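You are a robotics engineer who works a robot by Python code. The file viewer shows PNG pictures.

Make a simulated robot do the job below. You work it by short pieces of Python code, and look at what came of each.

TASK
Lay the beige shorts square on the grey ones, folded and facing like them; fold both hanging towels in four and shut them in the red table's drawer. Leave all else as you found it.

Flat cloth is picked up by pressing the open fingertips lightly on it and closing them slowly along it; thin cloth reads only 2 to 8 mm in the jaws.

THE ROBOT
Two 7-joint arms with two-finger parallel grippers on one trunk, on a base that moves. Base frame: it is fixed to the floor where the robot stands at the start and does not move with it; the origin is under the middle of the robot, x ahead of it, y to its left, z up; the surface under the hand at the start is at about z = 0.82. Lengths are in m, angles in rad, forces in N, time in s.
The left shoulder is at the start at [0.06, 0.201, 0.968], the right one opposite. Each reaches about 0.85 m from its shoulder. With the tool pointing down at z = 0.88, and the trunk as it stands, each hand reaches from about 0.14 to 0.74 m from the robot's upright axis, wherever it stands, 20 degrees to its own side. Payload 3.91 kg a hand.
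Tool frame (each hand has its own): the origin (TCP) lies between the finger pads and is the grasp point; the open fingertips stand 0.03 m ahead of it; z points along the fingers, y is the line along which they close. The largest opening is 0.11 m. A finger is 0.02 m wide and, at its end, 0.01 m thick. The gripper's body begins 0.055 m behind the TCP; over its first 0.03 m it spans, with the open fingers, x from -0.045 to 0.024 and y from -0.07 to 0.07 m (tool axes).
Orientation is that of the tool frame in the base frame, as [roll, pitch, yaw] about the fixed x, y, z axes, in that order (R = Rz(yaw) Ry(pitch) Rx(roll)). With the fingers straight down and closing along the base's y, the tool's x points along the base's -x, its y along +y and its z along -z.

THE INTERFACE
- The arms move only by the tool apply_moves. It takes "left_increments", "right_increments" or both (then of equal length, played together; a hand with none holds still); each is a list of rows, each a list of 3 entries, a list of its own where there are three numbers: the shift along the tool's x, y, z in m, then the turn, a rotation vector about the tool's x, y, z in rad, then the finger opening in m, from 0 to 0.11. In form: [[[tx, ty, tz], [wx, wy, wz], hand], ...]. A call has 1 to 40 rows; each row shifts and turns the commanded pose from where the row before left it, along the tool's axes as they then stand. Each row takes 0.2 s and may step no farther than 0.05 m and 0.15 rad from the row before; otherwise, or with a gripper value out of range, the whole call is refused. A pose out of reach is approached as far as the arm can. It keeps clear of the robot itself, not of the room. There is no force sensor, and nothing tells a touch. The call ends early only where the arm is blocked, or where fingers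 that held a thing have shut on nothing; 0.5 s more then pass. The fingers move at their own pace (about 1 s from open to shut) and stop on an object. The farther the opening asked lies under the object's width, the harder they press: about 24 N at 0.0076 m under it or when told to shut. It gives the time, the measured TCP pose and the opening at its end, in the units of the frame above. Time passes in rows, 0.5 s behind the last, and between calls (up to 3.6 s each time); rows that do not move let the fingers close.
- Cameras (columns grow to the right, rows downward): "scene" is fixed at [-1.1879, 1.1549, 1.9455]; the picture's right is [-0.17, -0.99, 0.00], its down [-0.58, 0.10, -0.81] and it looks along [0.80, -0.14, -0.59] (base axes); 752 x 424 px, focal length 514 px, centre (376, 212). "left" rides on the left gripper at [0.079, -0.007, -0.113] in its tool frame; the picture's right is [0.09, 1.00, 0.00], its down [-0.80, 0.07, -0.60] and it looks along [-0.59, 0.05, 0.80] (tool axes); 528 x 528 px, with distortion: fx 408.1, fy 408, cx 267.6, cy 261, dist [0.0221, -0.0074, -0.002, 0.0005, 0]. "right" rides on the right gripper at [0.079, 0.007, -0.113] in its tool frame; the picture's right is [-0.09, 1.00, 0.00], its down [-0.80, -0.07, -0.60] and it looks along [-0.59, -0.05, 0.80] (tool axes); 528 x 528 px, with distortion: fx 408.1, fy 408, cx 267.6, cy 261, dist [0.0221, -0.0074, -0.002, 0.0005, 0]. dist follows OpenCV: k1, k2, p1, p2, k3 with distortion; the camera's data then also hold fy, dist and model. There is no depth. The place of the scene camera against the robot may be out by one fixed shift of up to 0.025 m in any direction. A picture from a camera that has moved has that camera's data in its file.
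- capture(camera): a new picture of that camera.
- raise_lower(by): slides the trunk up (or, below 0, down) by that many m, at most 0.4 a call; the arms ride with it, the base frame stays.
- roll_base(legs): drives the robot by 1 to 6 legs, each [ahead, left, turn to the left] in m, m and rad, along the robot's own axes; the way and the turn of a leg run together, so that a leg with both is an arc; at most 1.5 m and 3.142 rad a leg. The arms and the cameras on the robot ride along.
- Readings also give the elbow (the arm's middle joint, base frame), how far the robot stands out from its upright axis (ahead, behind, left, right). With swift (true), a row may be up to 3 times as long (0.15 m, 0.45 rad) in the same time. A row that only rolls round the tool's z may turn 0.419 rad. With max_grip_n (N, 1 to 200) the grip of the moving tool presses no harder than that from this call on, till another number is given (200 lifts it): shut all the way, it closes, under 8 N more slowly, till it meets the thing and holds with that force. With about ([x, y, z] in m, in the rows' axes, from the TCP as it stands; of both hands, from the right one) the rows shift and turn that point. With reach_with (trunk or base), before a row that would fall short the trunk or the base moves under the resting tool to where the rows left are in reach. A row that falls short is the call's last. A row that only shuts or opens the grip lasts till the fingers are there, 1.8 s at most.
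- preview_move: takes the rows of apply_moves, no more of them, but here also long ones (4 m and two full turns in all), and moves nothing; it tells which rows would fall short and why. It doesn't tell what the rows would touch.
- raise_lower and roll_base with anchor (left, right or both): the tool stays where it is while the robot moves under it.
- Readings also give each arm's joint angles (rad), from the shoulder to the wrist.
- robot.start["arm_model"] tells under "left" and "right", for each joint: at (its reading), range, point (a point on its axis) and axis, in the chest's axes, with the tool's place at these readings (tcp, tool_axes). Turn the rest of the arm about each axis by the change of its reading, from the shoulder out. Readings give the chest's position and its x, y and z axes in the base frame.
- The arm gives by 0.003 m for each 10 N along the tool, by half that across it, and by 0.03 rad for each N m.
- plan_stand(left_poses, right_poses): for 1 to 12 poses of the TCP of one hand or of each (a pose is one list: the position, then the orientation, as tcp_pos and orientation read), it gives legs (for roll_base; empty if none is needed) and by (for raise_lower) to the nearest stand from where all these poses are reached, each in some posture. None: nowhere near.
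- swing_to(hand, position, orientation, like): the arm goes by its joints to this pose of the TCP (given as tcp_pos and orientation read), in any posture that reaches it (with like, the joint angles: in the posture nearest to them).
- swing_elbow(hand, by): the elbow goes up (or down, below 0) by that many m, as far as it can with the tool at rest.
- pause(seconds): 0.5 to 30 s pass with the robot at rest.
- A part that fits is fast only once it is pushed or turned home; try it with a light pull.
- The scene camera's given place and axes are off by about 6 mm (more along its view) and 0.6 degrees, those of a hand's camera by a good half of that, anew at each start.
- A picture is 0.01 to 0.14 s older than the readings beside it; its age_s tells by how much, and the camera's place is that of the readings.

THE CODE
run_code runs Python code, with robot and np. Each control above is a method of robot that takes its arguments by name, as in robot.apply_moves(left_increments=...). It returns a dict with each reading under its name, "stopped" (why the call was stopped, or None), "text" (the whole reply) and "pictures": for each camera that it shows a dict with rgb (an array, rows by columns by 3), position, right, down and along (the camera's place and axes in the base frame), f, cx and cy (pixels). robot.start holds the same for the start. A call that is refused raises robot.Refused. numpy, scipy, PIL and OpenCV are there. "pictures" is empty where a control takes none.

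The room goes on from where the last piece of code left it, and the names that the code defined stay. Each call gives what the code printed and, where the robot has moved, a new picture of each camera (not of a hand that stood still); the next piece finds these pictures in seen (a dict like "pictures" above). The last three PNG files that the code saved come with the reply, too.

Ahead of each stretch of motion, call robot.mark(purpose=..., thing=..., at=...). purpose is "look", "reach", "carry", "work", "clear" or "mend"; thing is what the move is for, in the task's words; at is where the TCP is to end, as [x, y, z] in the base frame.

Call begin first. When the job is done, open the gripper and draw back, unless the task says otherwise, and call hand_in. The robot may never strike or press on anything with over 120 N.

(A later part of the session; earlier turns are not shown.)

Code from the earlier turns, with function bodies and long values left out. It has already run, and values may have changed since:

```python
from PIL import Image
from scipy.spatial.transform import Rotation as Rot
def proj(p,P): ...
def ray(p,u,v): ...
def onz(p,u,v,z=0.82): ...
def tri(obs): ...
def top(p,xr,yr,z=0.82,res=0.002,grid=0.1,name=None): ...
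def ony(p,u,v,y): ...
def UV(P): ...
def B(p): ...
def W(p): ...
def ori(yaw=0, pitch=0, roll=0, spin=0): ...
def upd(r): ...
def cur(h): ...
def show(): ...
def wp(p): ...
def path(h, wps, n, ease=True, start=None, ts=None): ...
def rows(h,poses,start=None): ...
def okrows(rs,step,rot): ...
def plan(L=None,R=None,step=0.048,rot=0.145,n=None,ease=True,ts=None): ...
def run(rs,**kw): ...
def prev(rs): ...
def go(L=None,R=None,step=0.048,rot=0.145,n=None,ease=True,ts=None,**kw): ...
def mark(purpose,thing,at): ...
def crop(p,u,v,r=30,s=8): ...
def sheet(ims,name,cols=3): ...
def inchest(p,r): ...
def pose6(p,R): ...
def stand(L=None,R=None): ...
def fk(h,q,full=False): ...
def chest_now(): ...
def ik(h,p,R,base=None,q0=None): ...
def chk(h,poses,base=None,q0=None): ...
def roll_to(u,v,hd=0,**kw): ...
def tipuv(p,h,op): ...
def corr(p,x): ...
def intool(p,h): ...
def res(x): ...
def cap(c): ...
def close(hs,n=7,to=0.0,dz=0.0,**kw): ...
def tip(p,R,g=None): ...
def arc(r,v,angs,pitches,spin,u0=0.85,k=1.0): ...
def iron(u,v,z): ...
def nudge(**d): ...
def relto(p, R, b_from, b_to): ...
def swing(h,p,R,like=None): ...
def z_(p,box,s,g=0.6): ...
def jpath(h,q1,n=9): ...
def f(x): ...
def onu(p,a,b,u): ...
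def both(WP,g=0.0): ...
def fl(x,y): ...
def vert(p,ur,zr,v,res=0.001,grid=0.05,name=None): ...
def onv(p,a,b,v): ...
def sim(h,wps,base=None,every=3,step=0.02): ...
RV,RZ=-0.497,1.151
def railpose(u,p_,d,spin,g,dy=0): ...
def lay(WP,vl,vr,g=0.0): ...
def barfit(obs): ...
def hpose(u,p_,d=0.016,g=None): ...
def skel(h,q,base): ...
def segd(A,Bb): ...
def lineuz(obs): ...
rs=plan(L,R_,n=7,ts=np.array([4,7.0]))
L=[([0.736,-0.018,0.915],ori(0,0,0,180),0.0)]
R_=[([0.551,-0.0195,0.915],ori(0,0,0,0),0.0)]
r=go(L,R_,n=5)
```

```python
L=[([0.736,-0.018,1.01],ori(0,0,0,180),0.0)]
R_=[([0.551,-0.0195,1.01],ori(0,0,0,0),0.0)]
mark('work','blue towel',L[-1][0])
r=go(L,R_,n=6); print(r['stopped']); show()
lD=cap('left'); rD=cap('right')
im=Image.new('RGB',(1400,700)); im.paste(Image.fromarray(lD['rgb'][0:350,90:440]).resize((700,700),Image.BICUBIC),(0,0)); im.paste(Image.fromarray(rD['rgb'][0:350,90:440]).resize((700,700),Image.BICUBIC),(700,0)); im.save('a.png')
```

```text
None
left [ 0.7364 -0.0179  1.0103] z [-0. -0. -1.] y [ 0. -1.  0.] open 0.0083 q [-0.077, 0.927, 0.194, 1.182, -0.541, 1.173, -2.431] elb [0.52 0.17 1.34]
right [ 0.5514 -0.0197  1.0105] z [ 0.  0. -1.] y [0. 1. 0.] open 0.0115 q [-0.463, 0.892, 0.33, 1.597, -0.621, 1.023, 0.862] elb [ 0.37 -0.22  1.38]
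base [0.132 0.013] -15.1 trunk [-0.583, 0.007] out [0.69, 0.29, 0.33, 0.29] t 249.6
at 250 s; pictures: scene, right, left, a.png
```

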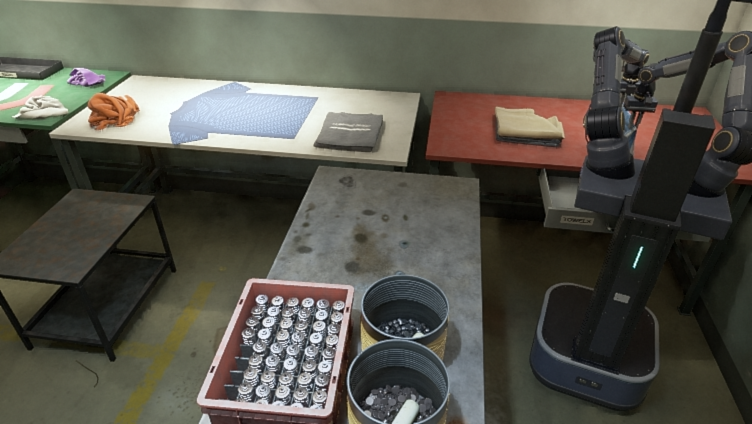

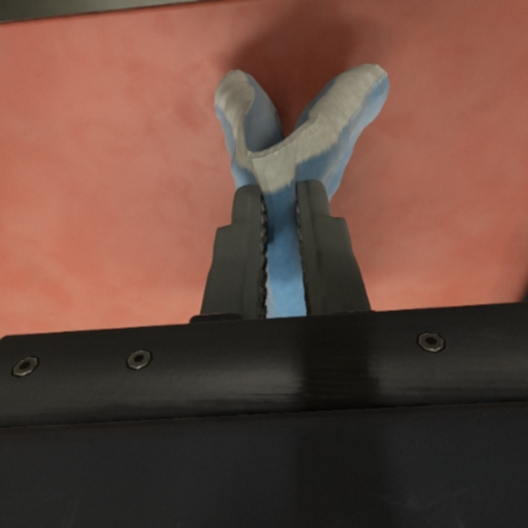

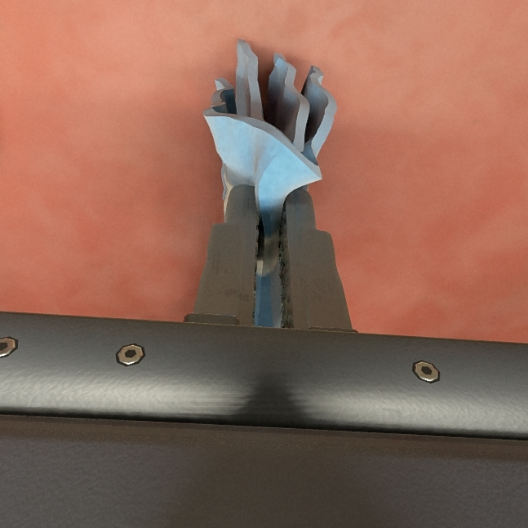

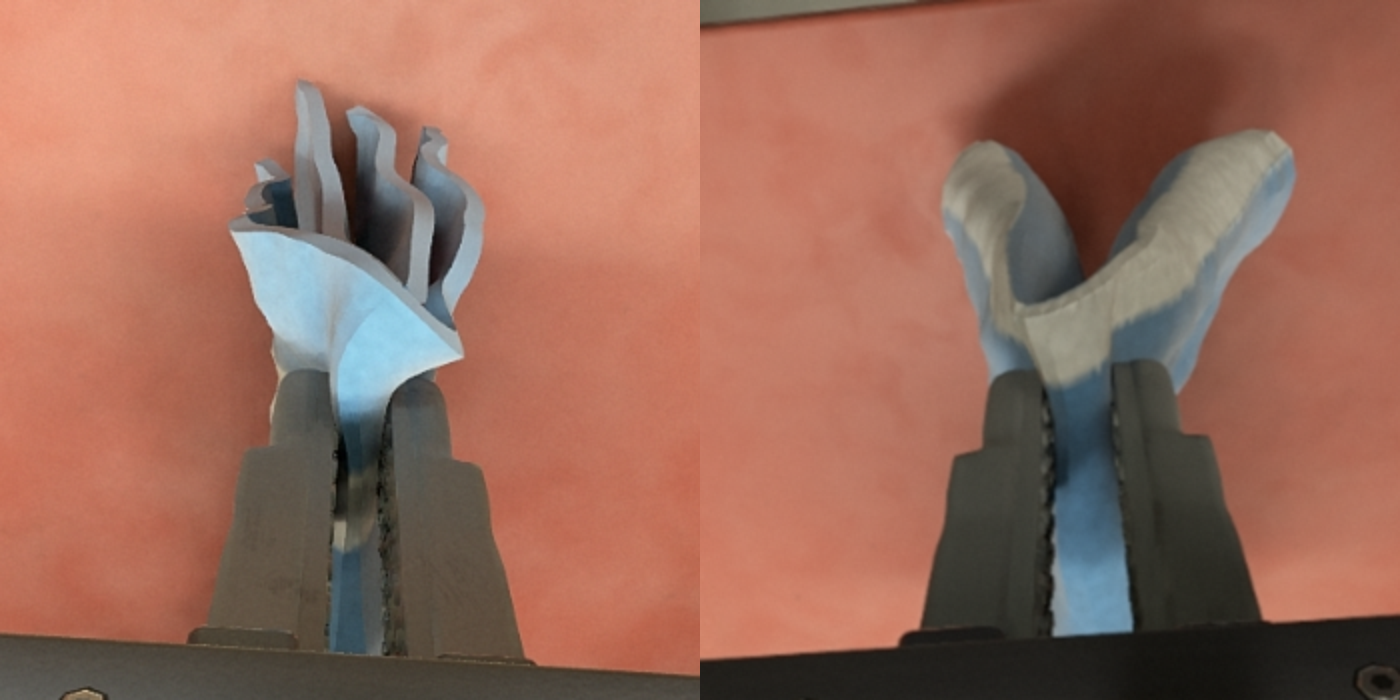

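```python
def pair(c,a,p_,half,g=0.0):
    # fingertip midpoint c, turn a (0: left hand far, 90: side by side), pitch p_ about the line between the hands
    Q=Rot.from_euler('z',a-90,degrees=True); d=Q.apply([0,half,0])
    return tip(np.array(c)+d,Q*ori(0,p_,0,90),g),tip(np.array(c)-d,Q*ori(0,p_,0,-90),g)
HB=0.0925
BD=(-0.08,0.10,0,1.138); bn=chest_now()
cT,RT=relto([0.42,0.1525,0.985],Rot.identity(),BD,bn); aT=90+np.degrees(RT.as_rotvec()[2]); print(cT,aT)
c0=np.array([0.644,-0.019,0.98])
ws=[pair(c0+(cT-c0)*s,aT*s,20*s*s,HB) for s in np.linspace(0,1,7)[1:]]
rs=plan([w[0] for w in ws],[w[1] for w in ws],rot=0.12,ts=np.arange(1,7.0)); print(len(rs['left']))
r=prev(rs)
if 'every row' in r['text']:
    mark('carry','blue towel',ws[-1][0][0])
    r=run(rs); print(r['stopped'])
    if not r['stopped']:
        mark('carry','blue towel',[0.41,0.245,1.013])
        r=roll_to(*BD[:3]); print(r['stopped'])
    show()
```

```text
[ 0.63098049 -0.06710382  0.985     ] 74.88303944143843
15
every row is in reach
None
None
left [0.4065 0.2482 1.0127] z [ 0.34  0.   -0.94] y [ 0.94 -0.    0.34] open 0.008 q [-0.449, 0.564, -0.3, 1.93, -0.585, 0.445, -0.92] elb [0.14 0.33 1.43]
right [0.4058 0.0634 1.0125] z [ 0.34 -0.   -0.94] y [-0.94  0.   -0.34] open 0.0083 q [-0.127, 0.737, 0.435, 1.822, -1.162, 0.824, -0.279] elb [ 0.2  -0.16  1.38]
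base [-0.085  0.101] 0.4 trunk [-0.582, 0.008] out [0.53, 0.29, 0.3, 0.33] t 259.2
at 259 s; pictures: scene, right, left
```

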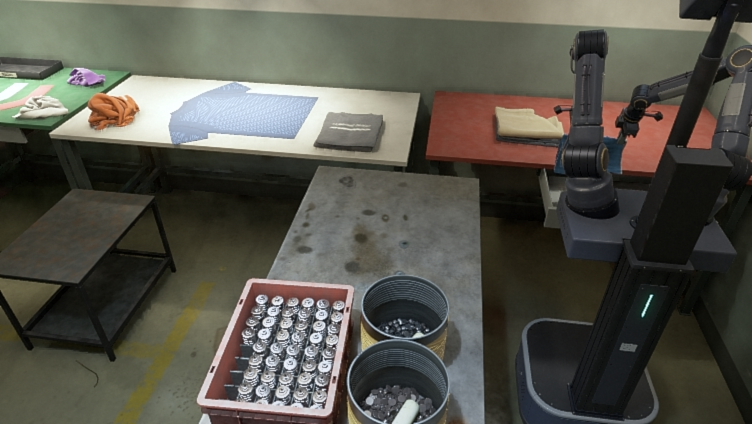

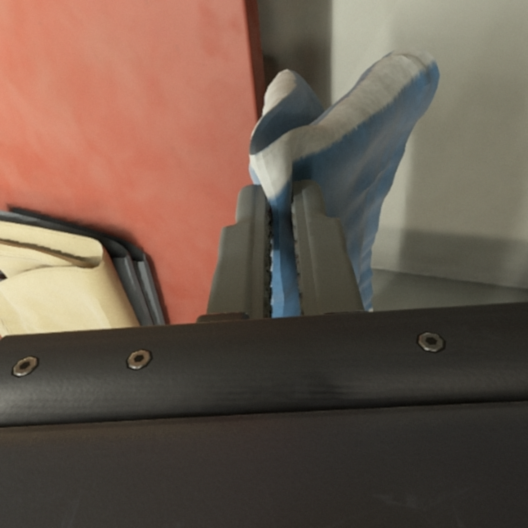

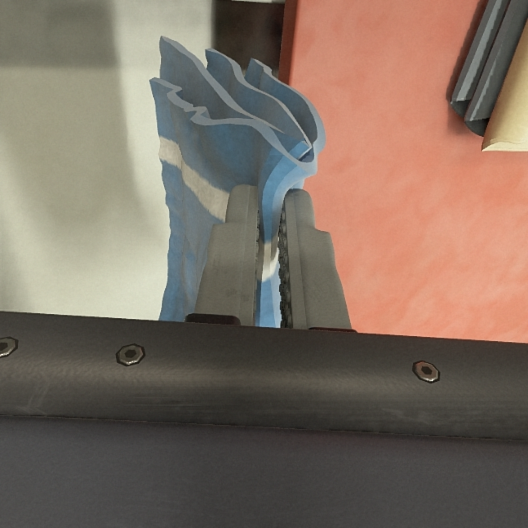

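```python
lE=cap('left'); rE=cap('right')
for a in [(152,80),(162,38),(207,50),(250,60)]: print('L',onv(lE,*a,0.28).round(3),onz(lE,*a,0.86).round(3))
for a in [(435,62),(400,55),(288,72)]: print('R',onv(rE,*a,0.03).round(3),onz(rE,*a,0.86).round(3))
s=cap('scene'); Image.fromarray(s['rgb'][90:240,500:700]).resize((1200,900),Image.LANCZOS).save('s.png')
```

```text
L [0.383 0.28  0.924] [0.39  0.265 0.86 ]
L [0.402 0.28  0.823] [0.397 0.286 0.86 ]
L [0.423 0.28  0.856] [0.422 0.281 0.86 ]
L [0.441 0.28  0.88 ] [0.448 0.276 0.86 ]
R [0.367 0.03  0.913] [0.368 0.041 0.86 ]
R [0.383 0.03  0.896] [0.386 0.037 0.86 ]
R [0.43  0.03  0.923] [0.451 0.044 0.86 ]
at 263 s; pictures: s.png
```

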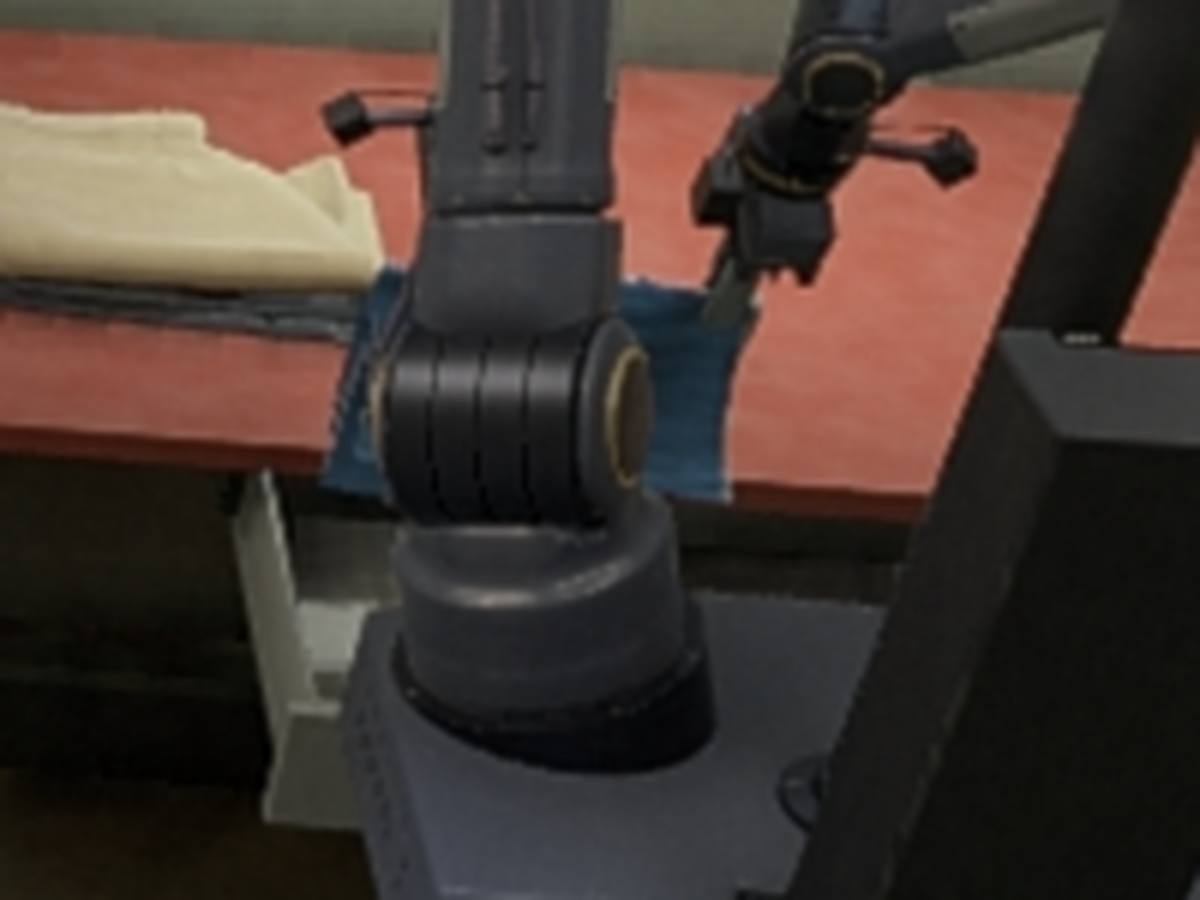

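```python
print(tri([(s,621.2,172.3),(rE,435,62)]))
print(tri([(s,553.7,170.2),(lE,162,38)]),tri([(s,553.7,170.2),(lE,152,80)]))
c=[0,0.1525,0]
def lw(WP,vc,half,g=0.0):
    ws=[pair([u,vc,z],90,p_,half,g) for u,z,p_ in WP]; return [w[0] for w in ws],[w[1] for w in ws]
WP=[(0.15,0.94,5),(0.15,0.885,0),(0.215,0.85,-3),(0.27,0.80,-8),(0.325,0.755,-14),(0.37,0.735,-18)]
L,R_=lw(WP,0.1525,HB)
for bu in [-0.085,-0.16,-0.2]:
    print(bu)
    chk('left',[w[:2] for w in L],base=(bu,0.10,0,1.138)); chk('right',[w[:2] for w in R_],base=(bu,0.10,0,1.138))
```

```text
(array([0.36738117, 0.03689154, 0.8778566 ]), [0.000681739278682065, 0.0006817392786820587])
(array([0.39896332, 0.28401958, 0.84592531]), [0.00044387315716067213, 0.00044387315716071105]) (array([0.39169007, 0.274595  , 0.85210402]), [0.011682574786981974, 0.011682574786981995])
-0.085
left [0.147 0.245 0.97 ] [-0.81  0.36 -0.45  2.62 -0.7   0.32 -0.53] 0.0 0.0 elb [0.05 0.33 1.47]
left [0.15  0.245 0.915] [-0.68  0.68 -0.46  2.56 -0.73  0.08 -0.54] 0.0 0.0 elb [0.14 0.27 1.43]
left [0.217 0.245 0.88 ] [-0.38  0.8  -0.27  2.3  -0.68  0.23 -0.7 ] 0.0 0.0 elb [0.2  0.3  1.39]
left [0.274 0.245 0.83 ] [-0.16  0.98 -0.13  2.   -0.62  0.4  -0.86] 0.0 0.0 elb [0.25 0.32 1.33]
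left [0.332 0.245 0.784] [-0.02  1.17 -0.02  1.65 -0.54  0.65 -1.03] 0.0 0.0 elb [0.28 0.34 1.26]
left [0.379 0.245 0.764] [ 0.03  1.31  0.03  1.36 -0.49  0.87 -1.15] 0.0 0.0 elb [0.3  0.34 1.22]
right [0.147 0.06  0.97 ] [-0.34  0.63  0.52  2.43 -1.09  0.69  0.26] 0.0 0.0 elb [ 0.16 -0.13  1.42]
right [0.15  0.06  0.915] [-0.33  0.83  0.38  2.39 -1.29  0.59  0.35] 0.0 0.0 elb [ 0.21 -0.1   1.38]
right [0.217 0.06  0.88 ] [-0.16  0.97  0.36  2.17 -1.22  0.64  0.04] 0.0 0.0 elb [ 0.25 -0.13  1.33]
right [0.274 0.06  0.83 ] [-0.02  1.15  0.38  1.89 -1.12  0.74 -0.26] 0.0 0.0 elb [ 0.28 -0.14  1.27]
right [0.332 0.06  0.784] [ 0.08  1.35  0.43  1.54 -1.    0.91 -0.55] 0.0 0.0 elb [ 0.3  -0.15  1.2 ]
right [0.379 0.06  0.764] [ 0.09  1.48  0.47  1.25 -0.92  1.08 -0.76] 0.0 0.0 elb [ 0.31 -0.14  1.16]
-0.16
left [0.147 0.245 0.97 ] [-0.57  0.44 -0.33  2.39 -0.58  0.41 -0.77] 0.0 0.0 elb [0.02 0.33 1.45]
left [0.15  0.245 0.915] [-0.45  0.67 -0.3   2.33 -0.58  0.29 -0.8 ] 0.0 0.0 elb [0.09 0.31 1.42]
left [0.217 0.245 0.88 ] [-0.26  0.83 -0.18  2.05 -0.52  0.42 -0.94] 0.0 0.0 elb [0.14 0.32 1.37]
left [0.274 0.245 0.83 ] [-0.12  1.04 -0.1   1.73 -0.46  0.59 -1.07] 0.0 0.0 elb [0.19 0.33 1.31]
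left [0.332 0.245 0.784] [-0.02  1.27 -0.04  1.33 -0.41  0.85 -1.2 ] 0.0 0.0 elb [0.22 0.33 1.24]
left [0.379 0.245 0.764] [ 0.01  1.44 -0.01  0.96 -0.37  1.09 -1.3 ] 0.0 0.0 elb [0.23 0.32 1.18]
right [0.147 0.06  0.97 ] [-0.19  0.67  0.49  2.24 -1.05  0.75 -0.02] 0.0 0.0 elb [ 0.1  -0.15  1.4 ]
right [0.15  0.06  0.915] [-0.17  0.85  0.4   2.19 -1.14  0.68 -0.01] 0.0 0.0 elb [ 0.15 -0.14  1.36]
right [0.217 0.06  0.88 ] [-0.05  1.01  0.4   1.93 -1.08  0.76 -0.26] 0.0 0.0 elb [ 0.18 -0.15  1.31]
right [0.274 0.06  0.83 ] [ 0.03  1.22  0.42  1.62 -1.    0.88 -0.51] 0.0 0.0 elb [ 0.21 -0.15  1.25]
right [0.332 0.06  0.784] [ 0.07  1.44  0.46  1.22 -0.91  1.07 -0.77] 0.0 0.0 elb [ 0.23 -0.14  1.17]
right [0.379 0.06  0.764] [ 0.03  1.61  0.49  0.82 -0.86  1.27 -0.98] 0.0 0.0 elb [ 0.24 -0.11  1.12]
-0.2
left [0.147 0.245 0.97 ] [-0.48  0.49 -0.28  2.26 -0.53  0.46 -0.87] 0.0 0.0 elb [-0.    0.33  1.44]
left [0.15  0.245 0.915] [-0.37  0.69 -0.25  2.19 -0.52  0.38 -0.9 ] 0.0 0.0 elb [0.06 0.32 1.41]
left [0.217 0.245 0.88 ] [-0.22  0.87 -0.16  1.91 -0.46  0.52 -1.03] 0.0 0.0 elb [0.11 0.32 1.36]
left [0.274 0.245 0.83 ] [-0.1   1.09 -0.09  1.57 -0.41  0.69 -1.15] 0.0 0.0 elb [0.16 0.33 1.3 ]
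left [0.332 0.245 0.784] [-0.02  1.34 -0.04  1.13 -0.36  0.97 -1.27] 0.0 0.0 elb [0.19 0.32 1.21]
left [0.379 0.245 0.764] [ 0.01  1.56 -0.02  0.67 -0.33  1.26 -1.37] 0.0 0.0 elb [0.2  0.31 1.14]
right [0.147 0.06  0.97 ] [-0.14  0.71  0.49  2.12 -1.03  0.79 -0.15] 0.0 0.0 elb [ 0.08 -0.16  1.39]
right [0.15  0.06  0.915] [-0.11  0.88  0.42  2.07 -1.08  0.74 -0.16] 0.0 0.0 elb [ 0.12 -0.15  1.35]
right [0.217 0.06  0.88 ] [-0.02  1.05  0.42  1.79 -1.03  0.83 -0.39] 0.0 0.0 elb [ 0.15 -0.15  1.3 ]
right [0.274 0.06  0.83 ] [ 0.04  1.26  0.44  1.46 -0.96  0.96 -0.62] 0.0 0.0 elb [ 0.18 -0.15  1.23]
right [0.332 0.06  0.784] [ 0.04  1.51  0.47  1.01 -0.88  1.17 -0.89] 0.0 0.0 elb [ 0.2  -0.12  1.15]
right [0.379 0.06  0.764] [-0.03  1.74  0.51  0.47 -0.83  1.42 -1.13] 0.0 0.0 elb [ 0.19 -0.07  1.09]
at 263 s; pictures: none, as the robot has not moved
```

```python
mark('carry','blue towel',[0.33,0.245,1.013])
r=roll_to(-0.16,0.10,0); print(r['stopped'])
WP=[(0.23,0.975,10),(0.16,0.945,3),(0.148,0.885,0),(0.18,0.868,0),(0.225,0.845,-3),(0.27,0.808,-8)]
L,R_=lw(WP,0.1525,HB)
rs=plan(L,R_,step=0.032); print(len(rs['left']))
r=prev(rs)
if 'every row' in r['text']:
    mark('carry','blue towel',L[-1][0])
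    r=run(rs); print(r['stopped'])
show()
```

```text
None
17
every row is in reach
None
left [0.2745 0.2446 0.8379] z [-0.14  0.   -0.99] y [ 0.99  0.   -0.14] open 0.0077 q [-0.113, 1.012, -0.082, 1.756, -0.49, 0.597, -1.038] elb [0.18 0.33 1.32]
right [0.2746 0.0599 0.8375] z [-0.14  0.   -0.99] y [-0.99 -0.    0.14] open 0.008 q [0.009, 1.183, 0.401, 1.646, -0.979, 0.864, -0.51] elb [ 0.21 -0.15  1.26]
base [-0.16   0.099] -0.2 trunk [-0.583, 0.007] out [0.52, 0.29, 0.29, 0.32] t 268.4
at 268 s; pictures: scene, right, left
```

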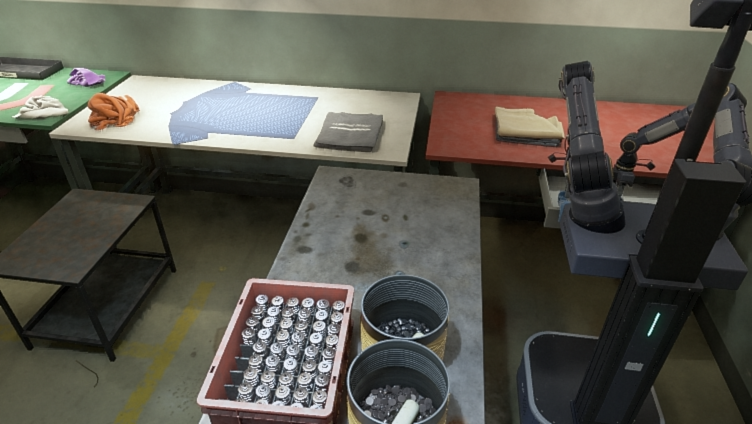

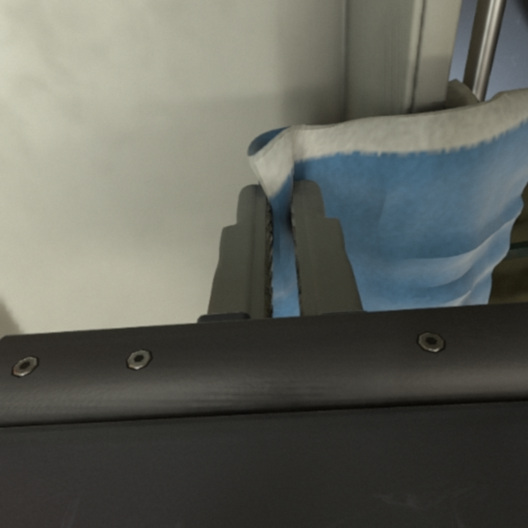

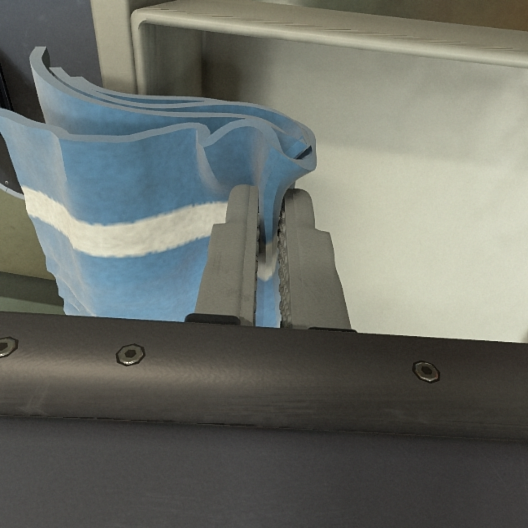

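```python
WP=[(0.32,0.768,-13),(0.355,0.746,-16),(0.377,0.737,-16)]
L,R_=lw(WP,0.1525,HB)
rs=plan(L,R_,step=0.022); print(len(rs['left']))
r=prev(rs)
if 'every row' in r['text']:
    mark('carry','blue towel',L[-1][0])
    r=run(rs); print(r['stopped'])
show()
```

```text
8
every row is in reach
None
left [0.385  0.245  0.7648] z [-0.27 -0.   -0.96] y [ 0.96 -0.   -0.27] open 0.0077 q [0.023, 1.415, 0.016, 1.012, -0.412, 1.038, -1.267] elb [0.23 0.33 1.19]
right [0.3853 0.0604 0.7652] z [-0.27  0.   -0.96] y [-0.96  0.    0.27] open 0.0077 q [0.017, 1.578, 0.443, 0.871, -0.829, 1.213, -0.962] elb [ 0.24 -0.11  1.14]
base [-0.16   0.099] -0.2 trunk [-0.583, 0.007] out [0.66, 0.29, 0.29, 0.29] t 271.3
at 271 s; pictures: scene, right, left
```

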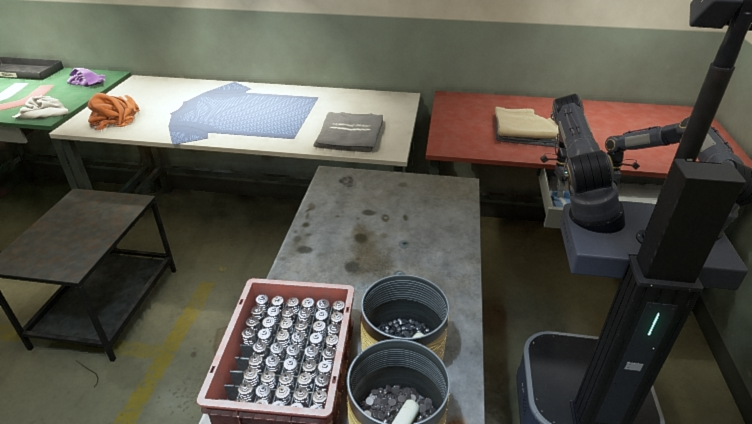

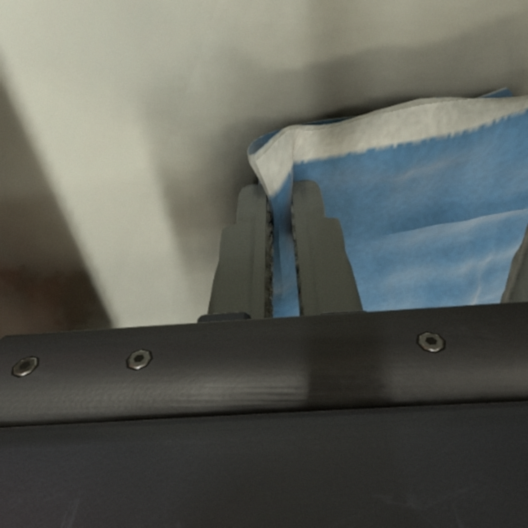

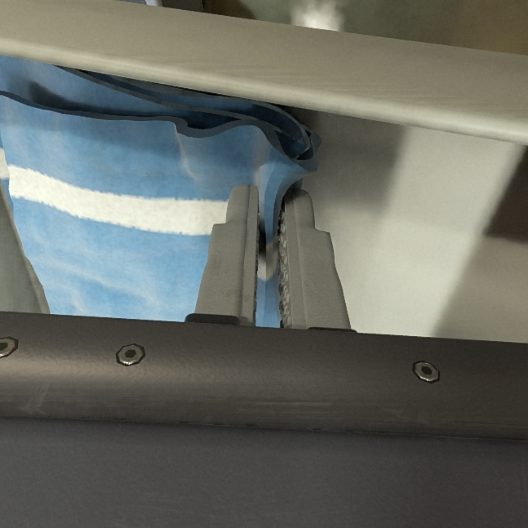

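```python
def lw2(WP,vc,half):
    ws=[pair([u,vc,z],90,p_,half,g) for u,z,p_,g in WP]; return [w[0] for w in ws],[w[1] for w in ws]
L,R_=lw2([(0.378,0.738,-16,0.03),(0.38,0.742,-15,0.06),(0.385,0.785,-8,0.06),(0.36,0.90,0,0.06)],0.1525,HB)
rs=plan(L,R_,n=11,ts=np.array([2.5,5,7.5,11.0]),ease=False); print([okrows(v,0.05,0.15) for v in rs.values()])
r=prev(rs)
if 'every row' in r['text']:
    mark('clear','blue towel',L[-1][0])
    r=run(rs); print(r['stopped'])
show()
lF=cap('left'); rF=cap('right')
a=top(lF,(0.18,0.50),(-0.02,0.34),z=0.728,res=0.0005,grid=0.05); b=top(rF,(0.18,0.50),(-0.02,0.34),z=0.728,res=0.0005,grid=0.05)
im=Image.new('RGB',(a.width*2,a.height)); im.paste(a,(0,0)); im.paste(b,(a.width,0)); im.save('a.png')
```

```text
[True, True]
every row is in reach
None
left [0.3605 0.2451 0.9303] z [-0.  0. -1.] y [ 1.   -0.01 -0.  ] open 0.0595 q [-0.138, 0.873, -0.035, 1.566, -0.459, 0.798, -1.121] elb [0.16 0.34 1.36]
right [0.3607 0.0601 0.9295] z [-0.01 -0.01 -1.  ] y [-1.   -0.    0.01] open 0.0602 q [-0.009, 1.07, 0.497, 1.449, -0.93, 1.054, -0.651] elb [ 0.2  -0.15  1.29]
base [-0.16   0.099] -0.2 trunk [-0.583, 0.007] out [0.58, 0.29, 0.31, 0.33] t 274.1
at 274 s; pictures: scene, right, left, a.png
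```

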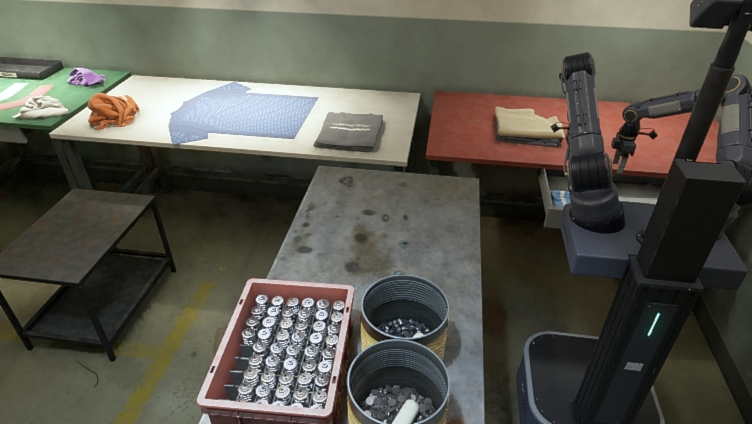

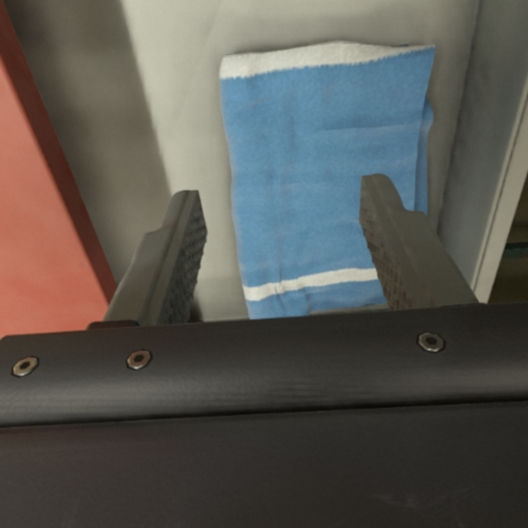

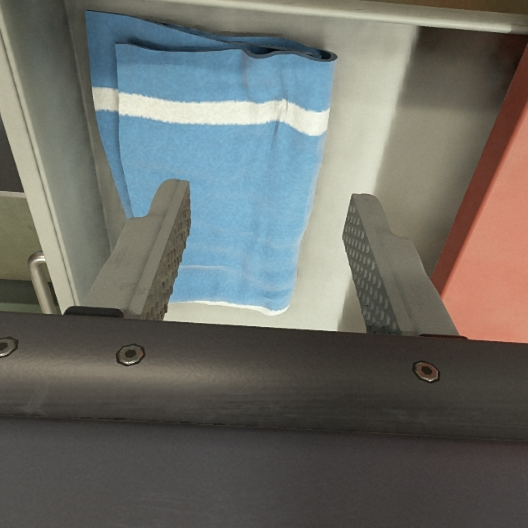

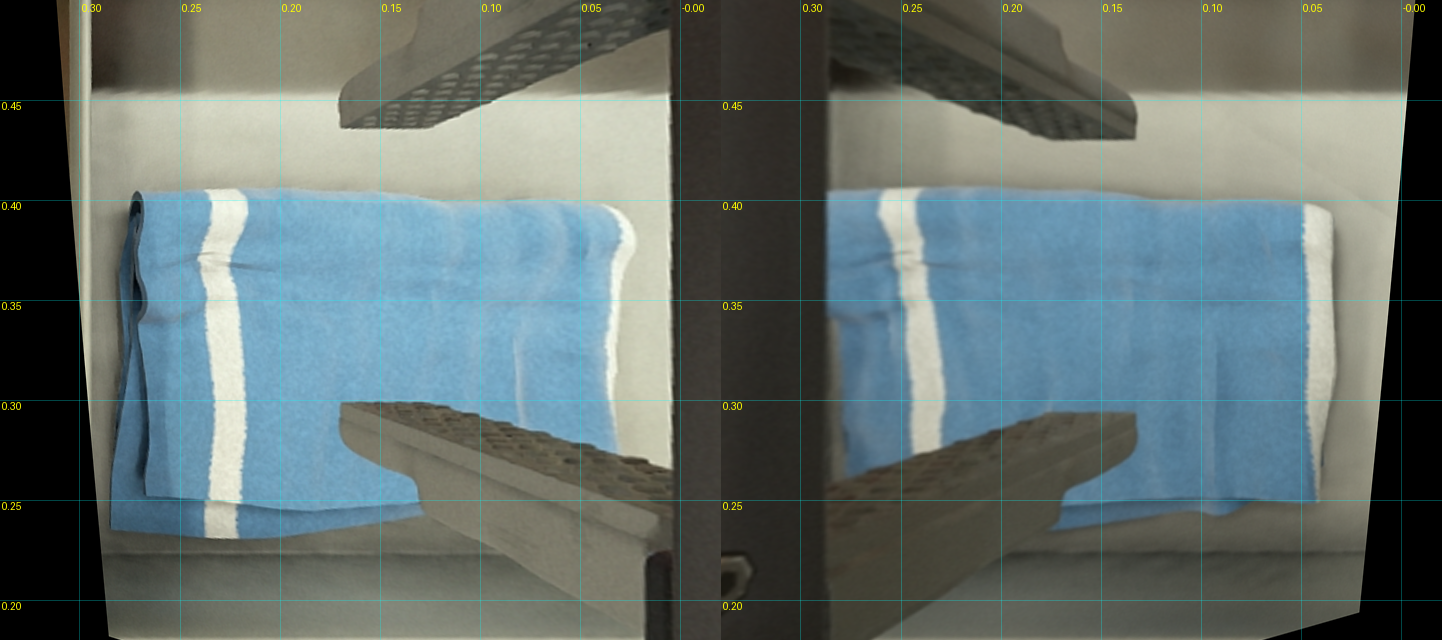

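```python
print(RV,RZ)
for BY in [(-0.05,0.06,-90,1.138),(-0.05,0.12,-90,1.138),(-0.05,0.17,-90,1.138)]:
    print(BY)
    for h,u,sp in [('left',0.077,90),('right',-0.157,-90)]:
        ps=[tip([u,-0.44,1.235],ori(-90,25,0,sp))[:2]]+[railpose(u,p_,-0.04,sp,0)[:2] for p_ in (45,60,75)]+[railpose(u,75,0.009,sp,0)[:2]]+[tip([u,-0.47,1.3],ori(-90,50,0,sp))[:2],tip([u,-0.465,1.415],ori(-90,42,0,sp))[:2]]
        chk(h,ps,base=BY)
```

```text
-0.497 1.151
(-0.05, 0.06, -90, 1.138)
left [ 0.077 -0.427  1.262] [-0.4   0.24  0.09  1.54 -0.56  1.17 -0.99] 0.0 0.0 elb [ 0.24 -0.07  1.46]
left [ 0.077 -0.448  1.2  ] [-0.43  0.21  0.01  1.91 -1.06  0.64 -0.51] 0.0 0.0 elb [ 0.24 -0.06  1.46]
left [ 0.077 -0.436  1.186] [-0.39  0.19  0.05  2.15 -1.86  0.59  0.27] 0.0 0.0 elb [ 0.24 -0.06  1.46]
left [ 0.077 -0.429  1.169] [-0.29  0.3   0.13  2.33 -2.49  0.9   0.86] 0.0 0.0 elb [ 0.24 -0.09  1.45]
left [ 0.077 -0.477  1.156] [-0.24  0.42  0.11  2.19 -2.58  0.87  0.88] 0.0 0.0 elb [ 0.23 -0.13  1.44]
left [ 0.077 -0.447  1.319] [-0.14  0.12  0.46  1.68 -0.96  0.9  -0.71] 0.0 0.0 elb [ 0.26 -0.04  1.46]
left [ 0.077 -0.445  1.437] [-0.25  0.26  0.53  1.11 -0.84  1.41 -1.  ] 0.0 0.0 elb [ 0.24 -0.08  1.45]
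right [-0.157 -0.427  1.262] [ 0.    0.32  0.68  1.52 -0.76  1.27 -0.82] 0.0 0.0 elb [-0.36 -0.1   1.44]
right [-0.157 -0.448  1.2  ] [ 0.03  0.28  0.6   1.9  -1.24  0.79 -0.37] 0.0 0.0 elb [-0.36 -0.09  1.44]
right [-0.157 -0.436  1.186] [ 0.06  0.27  0.63  2.13 -1.85  0.76  0.22] 0.0 0.0 elb [-0.37 -0.09  1.44]
right [-0.157 -0.429  1.169] [ 0.11  0.4   0.65  2.31 -2.4   1.07  0.67] 0.0 0.0 elb [-0.37 -0.13  1.43]
right [-0.157 -0.477  1.156] [ 0.12  0.52  0.6   2.17 -2.49  1.03  0.65] 0.0 0.0 elb [-0.37 -0.17  1.41]
right [-0.157 -0.447  1.319] [ 0.48  0.44  1.43  1.67 -1.37  1.26 -0.5 ] 0.0 0.0 elb [-0.42 -0.13  1.4 ]
right [-0.157 -0.445  1.437] [ 0.1   0.51  1.36  1.1  -1.32  1.68 -0.83] 0.0 0.0 elb [-0.37 -0.16  1.41]
(-0.05, 0.12, -90, 1.138)
left [ 0.077 -0.427  1.262] [-0.39  0.4   0.04  1.32 -0.53  1.18 -1.08] 0.0 0.0 elb [ 0.21 -0.06  1.45]
left [ 0.077 -0.448  1.2  ] [-0.45  0.36 -0.1   1.71 -0.95  0.59 -0.67] 0.0 0.0 elb [ 0.21 -0.04  1.45]
left [ 0.077 -0.436  1.186] [-0.38  0.33 -0.02  1.96 -1.85  0.51  0.21] 0.0 0.0 elb [ 0.22 -0.04  1.45]
left [ 0.077 -0.429  1.169] [-0.22  0.41  0.12  2.14 -2.54  0.82  0.83] 0.0 0.0 elb [ 0.23 -0.07  1.44]
left [ 0.077 -0.477  1.156] [-0.18  0.53  0.11  1.98 -2.59  0.77  0.84] 0.0 0.0 elb [ 0.22 -0.1   1.42]
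left [ 0.077 -0.447  1.319] [ 0.12  0.34  0.78  1.5  -1.14  0.98 -0.71] 0.0 0.0 elb [ 0.27 -0.05  1.43]
left [ 0.077 -0.445  1.437] [-0.13  0.49  0.81  0.88 -1.07  1.5  -1.04] 0.0 0.0 elb [ 0.24 -0.09  1.43]
right [-0.157 -0.427  1.262] [-0.02  0.49  0.66  1.31 -0.84  1.32 -0.88] 0.0 0.0 elb [-0.35 -0.1   1.42]
right [-0.157 -0.448  1.2  ] [ 0.03  0.43  0.58  1.7  -1.26  0.81 -0.46] 0.0 0.0 elb [-0.36 -0.08  1.43]
right [-0.157 -0.436  1.186] [ 0.08  0.41  0.6   1.95 -1.88  0.75  0.12] 0.0 0.0 elb [-0.37 -0.07  1.43]
right [-0.157 -0.429  1.169] [ 0.16  0.53  0.66  2.12 -2.46  1.    0.58] 0.0 0.0 elb [-0.38 -0.1   1.4 ]
right [-0.157 -0.477  1.156] [ 0.16  0.64  0.62  1.97 -2.52  0.95  0.54] 0.0 0.0 elb [-0.37 -0.14  1.38]
right [-0.157 -0.447  1.319] [ 0.32  0.56  1.26  1.48 -1.44  1.24 -0.59] 0.0 0.0 elb [-0.4  -0.11  1.39]
right [-0.157 -0.445  1.437] [-0.05  0.63  1.22  0.86 -1.4   1.65 -0.96] 0.0 0.0 elb [-0.33 -0.14  1.4 ]
(-0.05, 0.17, -90, 1.138)
left [ 0.077 -0.427  1.262] [-0.36  0.55  0.02  1.1  -0.5   1.22 -1.16] 0.0 0.0 elb [ 0.19 -0.05  1.43]
left [ 0.077 -0.448  1.2  ] [-0.43  0.48 -0.15  1.53 -0.81  0.58 -0.82] 0.0 0.0 elb [ 0.19 -0.03  1.44]
left [ 0.077 -0.436  1.186] [-0.37  0.44 -0.07  1.79 -1.79  0.44  0.12] 0.0 0.0 elb [ 0.21 -0.02  1.44]
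left [ 0.077 -0.429  1.169] [-0.17  0.51  0.14  1.97 -2.55  0.75  0.78] 0.0 0.0 elb [ 0.23 -0.05  1.43]
left [ 0.077 -0.477  1.156] [-0.14  0.62  0.12  1.8  -2.58  0.69  0.77] 0.0 0.0 elb [ 0.22 -0.08  1.41]
left [ 0.077 -0.447  1.319] [ 0.14  0.52  0.89  1.32 -1.26  1.06 -0.75] 0.0 0.0 elb [ 0.28 -0.05  1.41]
left [ 0.077 -0.445  1.437] [-0.2   0.67  0.88  0.6  -1.23  1.56 -1.15] 0.0 0.0 elb [ 0.2  -0.09  1.4 ]
right [-0.157 -0.427  1.262] [-0.07  0.63  0.63  1.09 -0.89  1.36 -0.96] 0.0 0.0 elb [-0.33 -0.09  1.4 ]
right [-0.157 -0.448  1.2  ] [ 0.01  0.56  0.54  1.51 -1.25  0.82 -0.57] 0.0 0.0 elb [-0.35 -0.07  1.41]
right [-0.157 -0.436  1.186] [ 0.07  0.52  0.56  1.78 -1.86  0.71  0.02] 0.0 0.0 elb [-0.36 -0.06  1.41]
right [-0.157 -0.429  1.169] [ 0.17  0.62  0.64  1.95 -2.48  0.93  0.5 ] 0.0 0.0 elb [-0.38 -0.08  1.39]
right [-0.157 -0.477  1.156] [ 0.16  0.73  0.61  1.79 -2.51  0.87  0.45] 0.0 0.0 elb [-0.37 -0.11  1.36]
right [-0.157 -0.447  1.319] [ 0.22  0.67  1.19  1.3  -1.5   1.24 -0.69] 0.0 0.0 elb [-0.39 -0.09  1.37]
right [-0.157 -0.445  1.437] [-0.2   0.75  1.15  0.58 -1.49  1.64 -1.12] 0.0 0.0 elb [-0.29 -0.11  1.39]
at 274 s; pictures: none, as the robot has not moved
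```

```python
BY=(-0.05,0.08,-90,1.138); bn=chest_now()
pL=tip([0.077,-0.445,1.235],ori(-90,25,0,90)); pR=tip([-0.157,-0.445,1.235],ori(-90,25,0,-90))
a=relto(pL[0],pL[1],BY,bn); b=relto(pR[0],pR[1],BY,bn)
rs=plan([(*a,0.06)],[(*b,0.06)]); print(len(rs['left']))
r=prev(rs)
if 'every row' in r['text']:
    mark('reach','yellow towel',pL[0])
    r=run(rs); print(r['stopped'])
    if not r['stopped']:
        r=roll_to(*BY[:3]); print(r['stopped'])
show()
```

```text
9
every row is in reach
None
None
left [ 0.0851 -0.4321  1.2625] z [ 0.01 -0.42 -0.91] y [ 0.01 -0.91  0.42] open 0.0595 q [-0.421, 0.304, 0.035, 1.447, -0.543, 1.173, -1.033] elb [ 0.23 -0.07  1.46]
right [-0.1506 -0.4332  1.2625] z [ 0.01 -0.42 -0.91] y [-0.02  0.91 -0.42] open 0.0602 q [0.005, 0.386, 0.684, 1.442, -0.798, 1.292, -0.841] elb [-0.36 -0.11  1.43]
base [-0.051  0.083] -89.3 trunk [-0.583, 0.007] out [0.56, 0.29, 0.35, 0.39] t 280.7
at 281 s; pictures: scene, right, left
```

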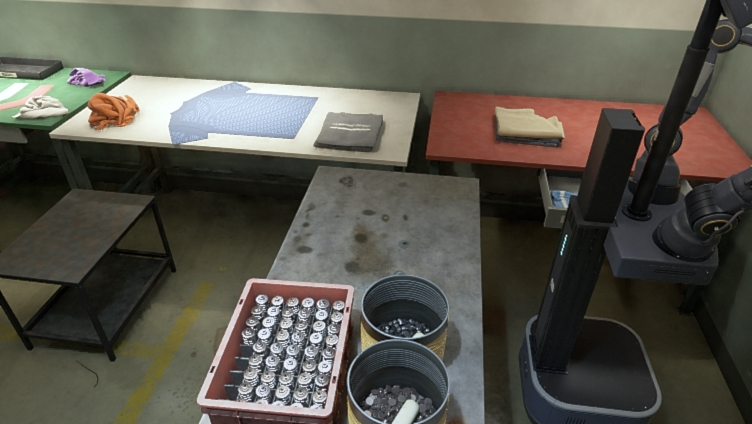

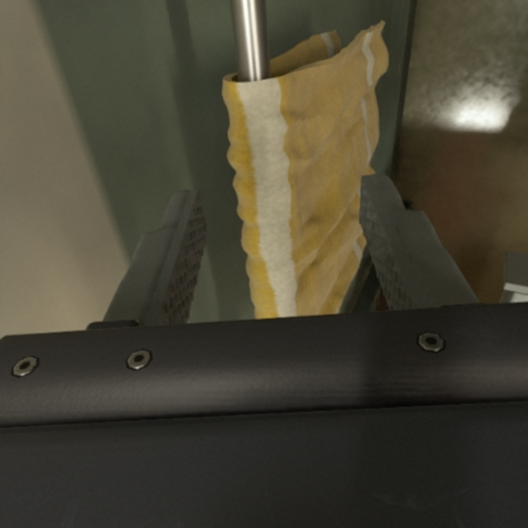

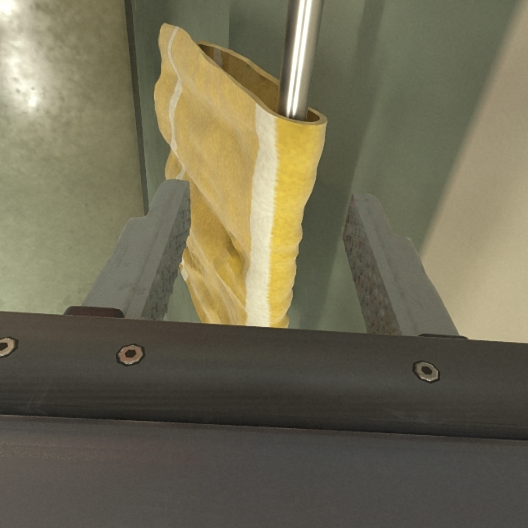

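```python
lG=cap('left'); rG=cap('right')
im=Image.new('RGB',(1440,720)); im.paste(crop(lG,280,140,60,6),(0,0)); im.paste(crop(rG,270,100,60,6),(720,0)); im.save('a.png')
im=Image.new('RGB',(1440,720)); im.paste(crop(lG,200,65,60,6),(0,0)); im.paste(crop(rG,340,65,60,6),(720,0)); im.save('b.png')
print(lG['position'],rG['position'])
```

```text
[ 0.16137056 -0.37997869  1.36088889] [-0.22975753 -0.38633531  1.36197136]
at 281 s; pictures: a.png, b.png
```

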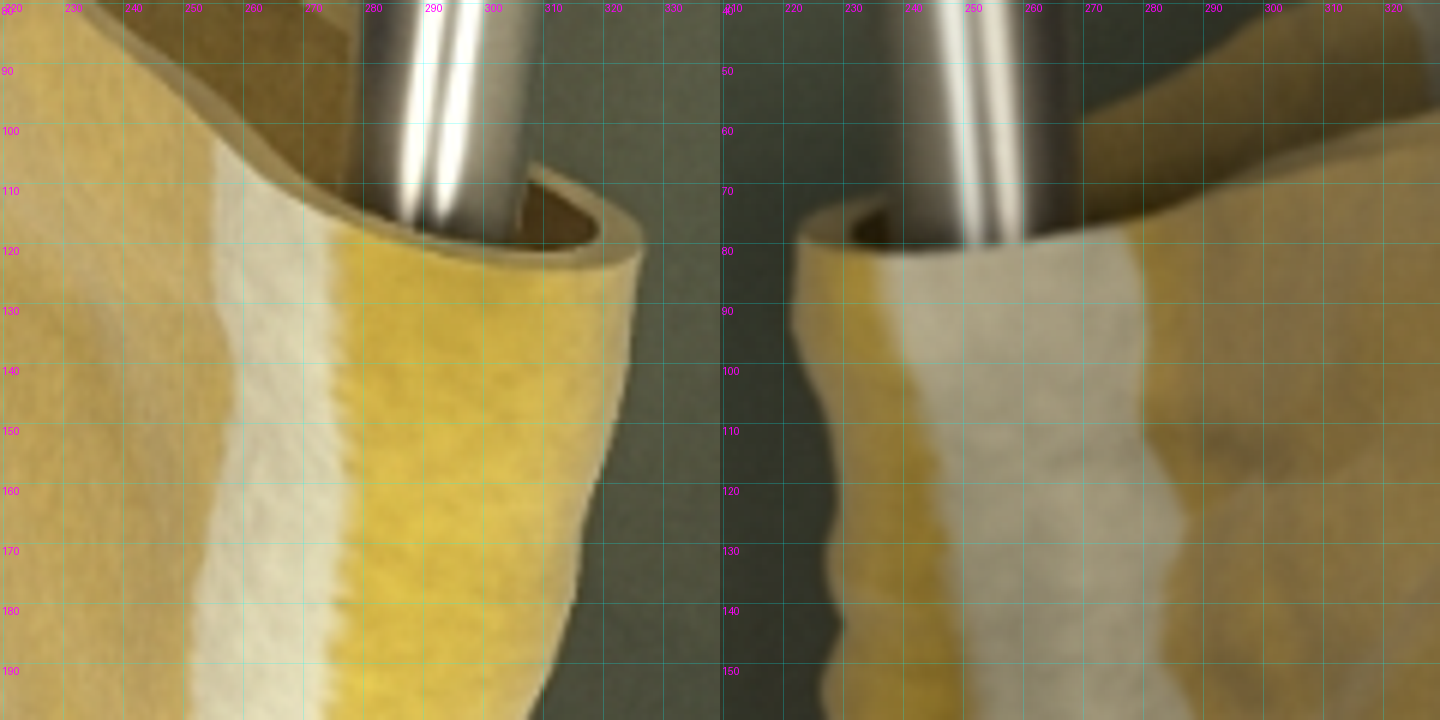

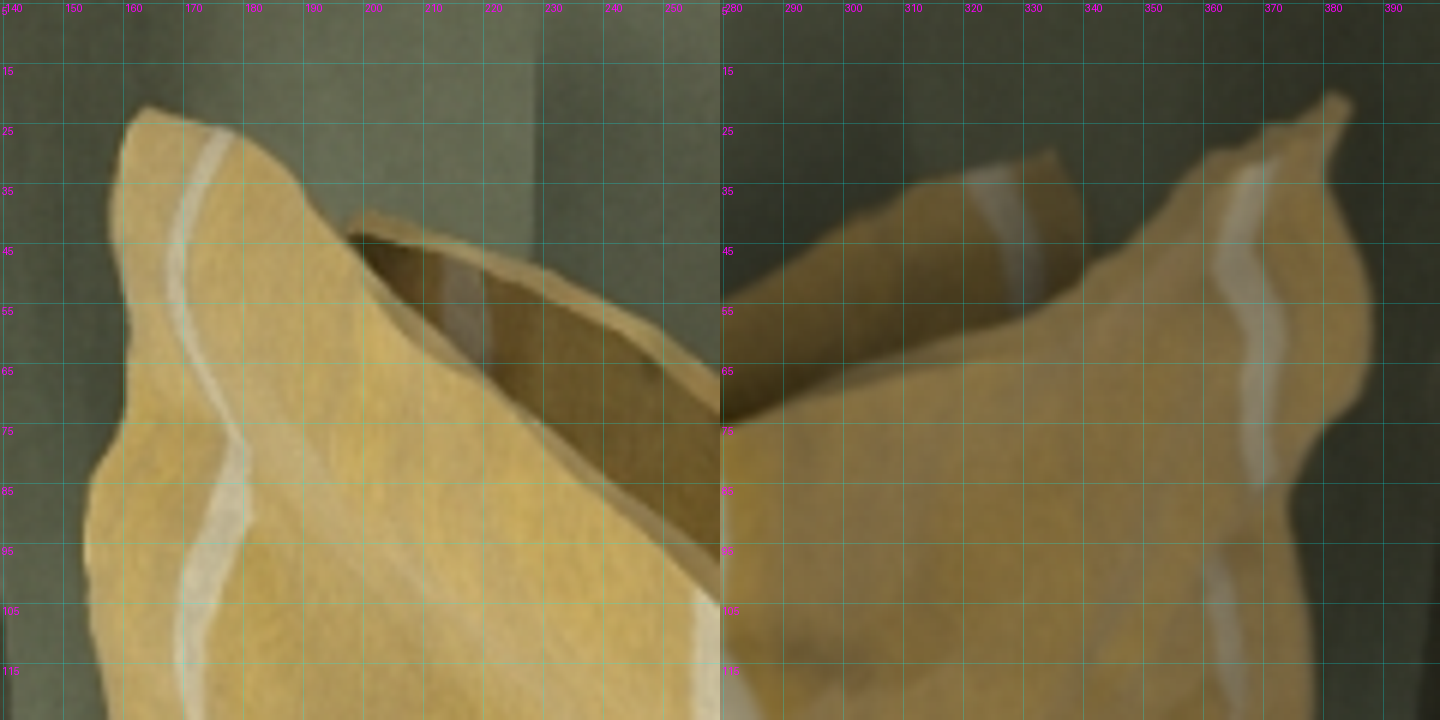

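```python
def arcpos(p,a,b,rc=0.0135):
    d=ray(p,a,b);o=p['position']; c=np.array([RV,RZ]); o2=o[1:]-c; d2=d[1:]
    A=d2@d2;Bq=2*o2@d2;C=o2@o2-rc*rc;D=Bq*Bq-4*A*C
    off=np.cross(d2/np.sqrt(A),o2)
    if D>0:
        t=(-Bq-np.sqrt(D))/(2*A);X=o+t*d;ang=np.arctan2(X[1]-RV,X[2]-RZ)
        if ang<=np.pi/2: return X.round(4),round(ang*rc,4),round(off,4)
    X=onv(p,a,b,RV+rc); return X.round(4),round(np.pi/2*rc+RZ-X[2],4),round(off,4)
print('rail L',arcpos(lG,278,90),arcpos(lG,308,90)); print('rail R',arcpos(rG,237,55),arcpos(rG,268,55))
for a in [(326,121),(300,124),(275,118),(255,105),(275,160),(257,160),(273,195),(251,195)]: print('L',a,arcpos(lG,*a))
for a in [(222,79),(235,82),(255,81),(278,78),(246,120),(285,120),(252,155),(286,155)]: print('R',a,arcpos(rG,*a))
print('front ends',onv(lG,163,22,RV+0.014),onv(rG,384,21,RV+0.014),'stripes',onv(lG,177,26,RV+0.014),onv(rG,370,32,RV+0.014))
print('back ends',onv(lG,198,41,RV-0.012),onv(rG,336,30,RV-0.012),'stripes',onv(lG,217,47,RV-0.012),onv(rG,324,33,RV-0.012))
```

```text
Traceback (most recent call last):
  File "code108", line 9, in <module>
    print('rail L',arcpos(lG,278,90),arcpos(lG,308,90)); print('rail R',arcpos(rG,237,55),arcpos(rG,268,55))
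                   ~~~~~~^^^^^^^^^^^
  File "code108", line 7, in arcpos
    if ang<=np.pi/2: return X.round(4),round(ang*rc,4),round(off,4)
                                                       ~~~~~^^^^^^^
TypeError: type numpy.ndarray doesn't define __round__ method
at 281 s; pictures: none, as the robot has not moved
```

```python
def arcpos(p,a,b,rc=0.0135):
    d=np.asarray(ray(p,a,b)).ravel();o=p['position']; c=np.array([RV,RZ]); o2=o[1:]-c; d2=d[1:]
    A=d2@d2;Bq=2*o2@d2;C=o2@o2-rc*rc;D=Bq*Bq-4*A*C
    off=float((d2[0]*o2[1]-d2[1]*o2[0])/np.sqrt(A))
    if D>0:
        t=(-Bq-np.sqrt(D))/(2*A);X=o+t*d;ang=float(np.arctan2(X[1]-RV,X[2]-RZ))
        if ang<=np.pi/2: return X.round(4),round(ang*rc,4),round(off,4)
    X=onv(p,a,b,RV+rc); return X.round(4),round(float(np.pi/2*rc+RZ-X[2]),4),round(off,4)
print('rail L',arcpos(lG,278,90),arcpos(lG,308,90)); print('rail R',arcpos(rG,237,55),arcpos(rG,268,55))
for a in [(326,121),(300,124),(275,118),(255,105),(275,160),(257,160),(273,195),(251,195)]: print('L',a,arcpos(lG,*a))
for a in [(222,79),(235,82),(255,81),(278,78),(246,120),(285,120),(252,155),(286,155)]: print('R',a,arcpos(rG,*a))
print('front ends',onv(lG,163,22,RV+0.014),onv(rG,384,21,RV+0.014),'stripes',onv(lG,177,26,RV+0.014),onv(rG,370,32,RV+0.014))
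print('back ends',onv(lG,198,41,RV-0.012),onv(rG,336,30,RV-0.012),'stripes',onv(lG,217,47,RV-0.012),onv(rG,324,33,RV-0.012))
```

```text
rail L (array([ 0.1067, -0.4845,  1.1561]), 0.016, 0.0088) (array([ 0.1087, -0.4979,  1.1645]), -0.0009, -0.0077)
rail R (array([-0.1893, -0.4984,  1.1644]), -0.0014, -0.0078) (array([-0.1879, -0.4848,  1.1569]), 0.0152, 0.0084)
L (326, 121) (array([ 0.1073, -0.4835,  1.2076]), -0.0354, -0.0205)
L (300, 124) (array([ 0.091 , -0.4961,  1.1645]), 0.0009, -0.0061)
L (275, 118) (array([ 0.092 , -0.4845,  1.1562]), 0.0159, 0.0087)
L (255, 105) (array([ 0.0914, -0.4835,  1.1302]), 0.042, 0.0208)
L (275, 160) (array([ 0.0687, -0.4861,  1.159 ]), 0.0126, 0.0059)
L (257, 160) (array([ 0.0609, -0.4835,  1.1399]), 0.0323, 0.0169)
L (273, 195) (array([ 0.0464, -0.487 ,  1.1601]), 0.0112, 0.0045)
L (251, 195) (array([ 0.0343, -0.4835,  1.1354]), 0.0368, 0.0188)
R (222, 79) (array([-0.1886, -0.4835,  1.2055]), -0.0333, -0.0173)
R (235, 82) (array([-0.1763, -0.5018,  1.1636]), -0.0049, -0.0105)
R (255, 81) (array([-0.1769, -0.4904,  1.1628]), 0.0069, 0.0004)
R (278, 78) (array([-0.1753, -0.4835,  1.1493]), 0.0229, 0.013)
R (246, 120) (array([-0.1572, -0.4972,  1.1645]), -0.0002, -0.0068)
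R (285, 120) (array([-0.1509, -0.4835,  1.1428]), 0.0294, 0.0157)
R (252, 155) (array([-0.1372, -0.4958,  1.1644]), 0.0012, -0.0055)
R (286, 155) (array([-0.1301, -0.4835,  1.144 ]), 0.0282, 0.0152)
front ends [ 0.10102743 -0.483       0.89490443] [-0.16458012 -0.483       0.89204904] stripes [ 0.10574852 -0.483       0.94999378] [-0.16418412 -0.483       0.9479791 ]
back ends [ 0.09094888 -0.509       0.92669729] [-0.1689239  -0.509       0.96532552] stripes [ 0.0961989  -0.509       0.98361467] [-0.17195295 -0.509       0.99798867]
at 281 s; pictures: none, as the robot has not moved
```

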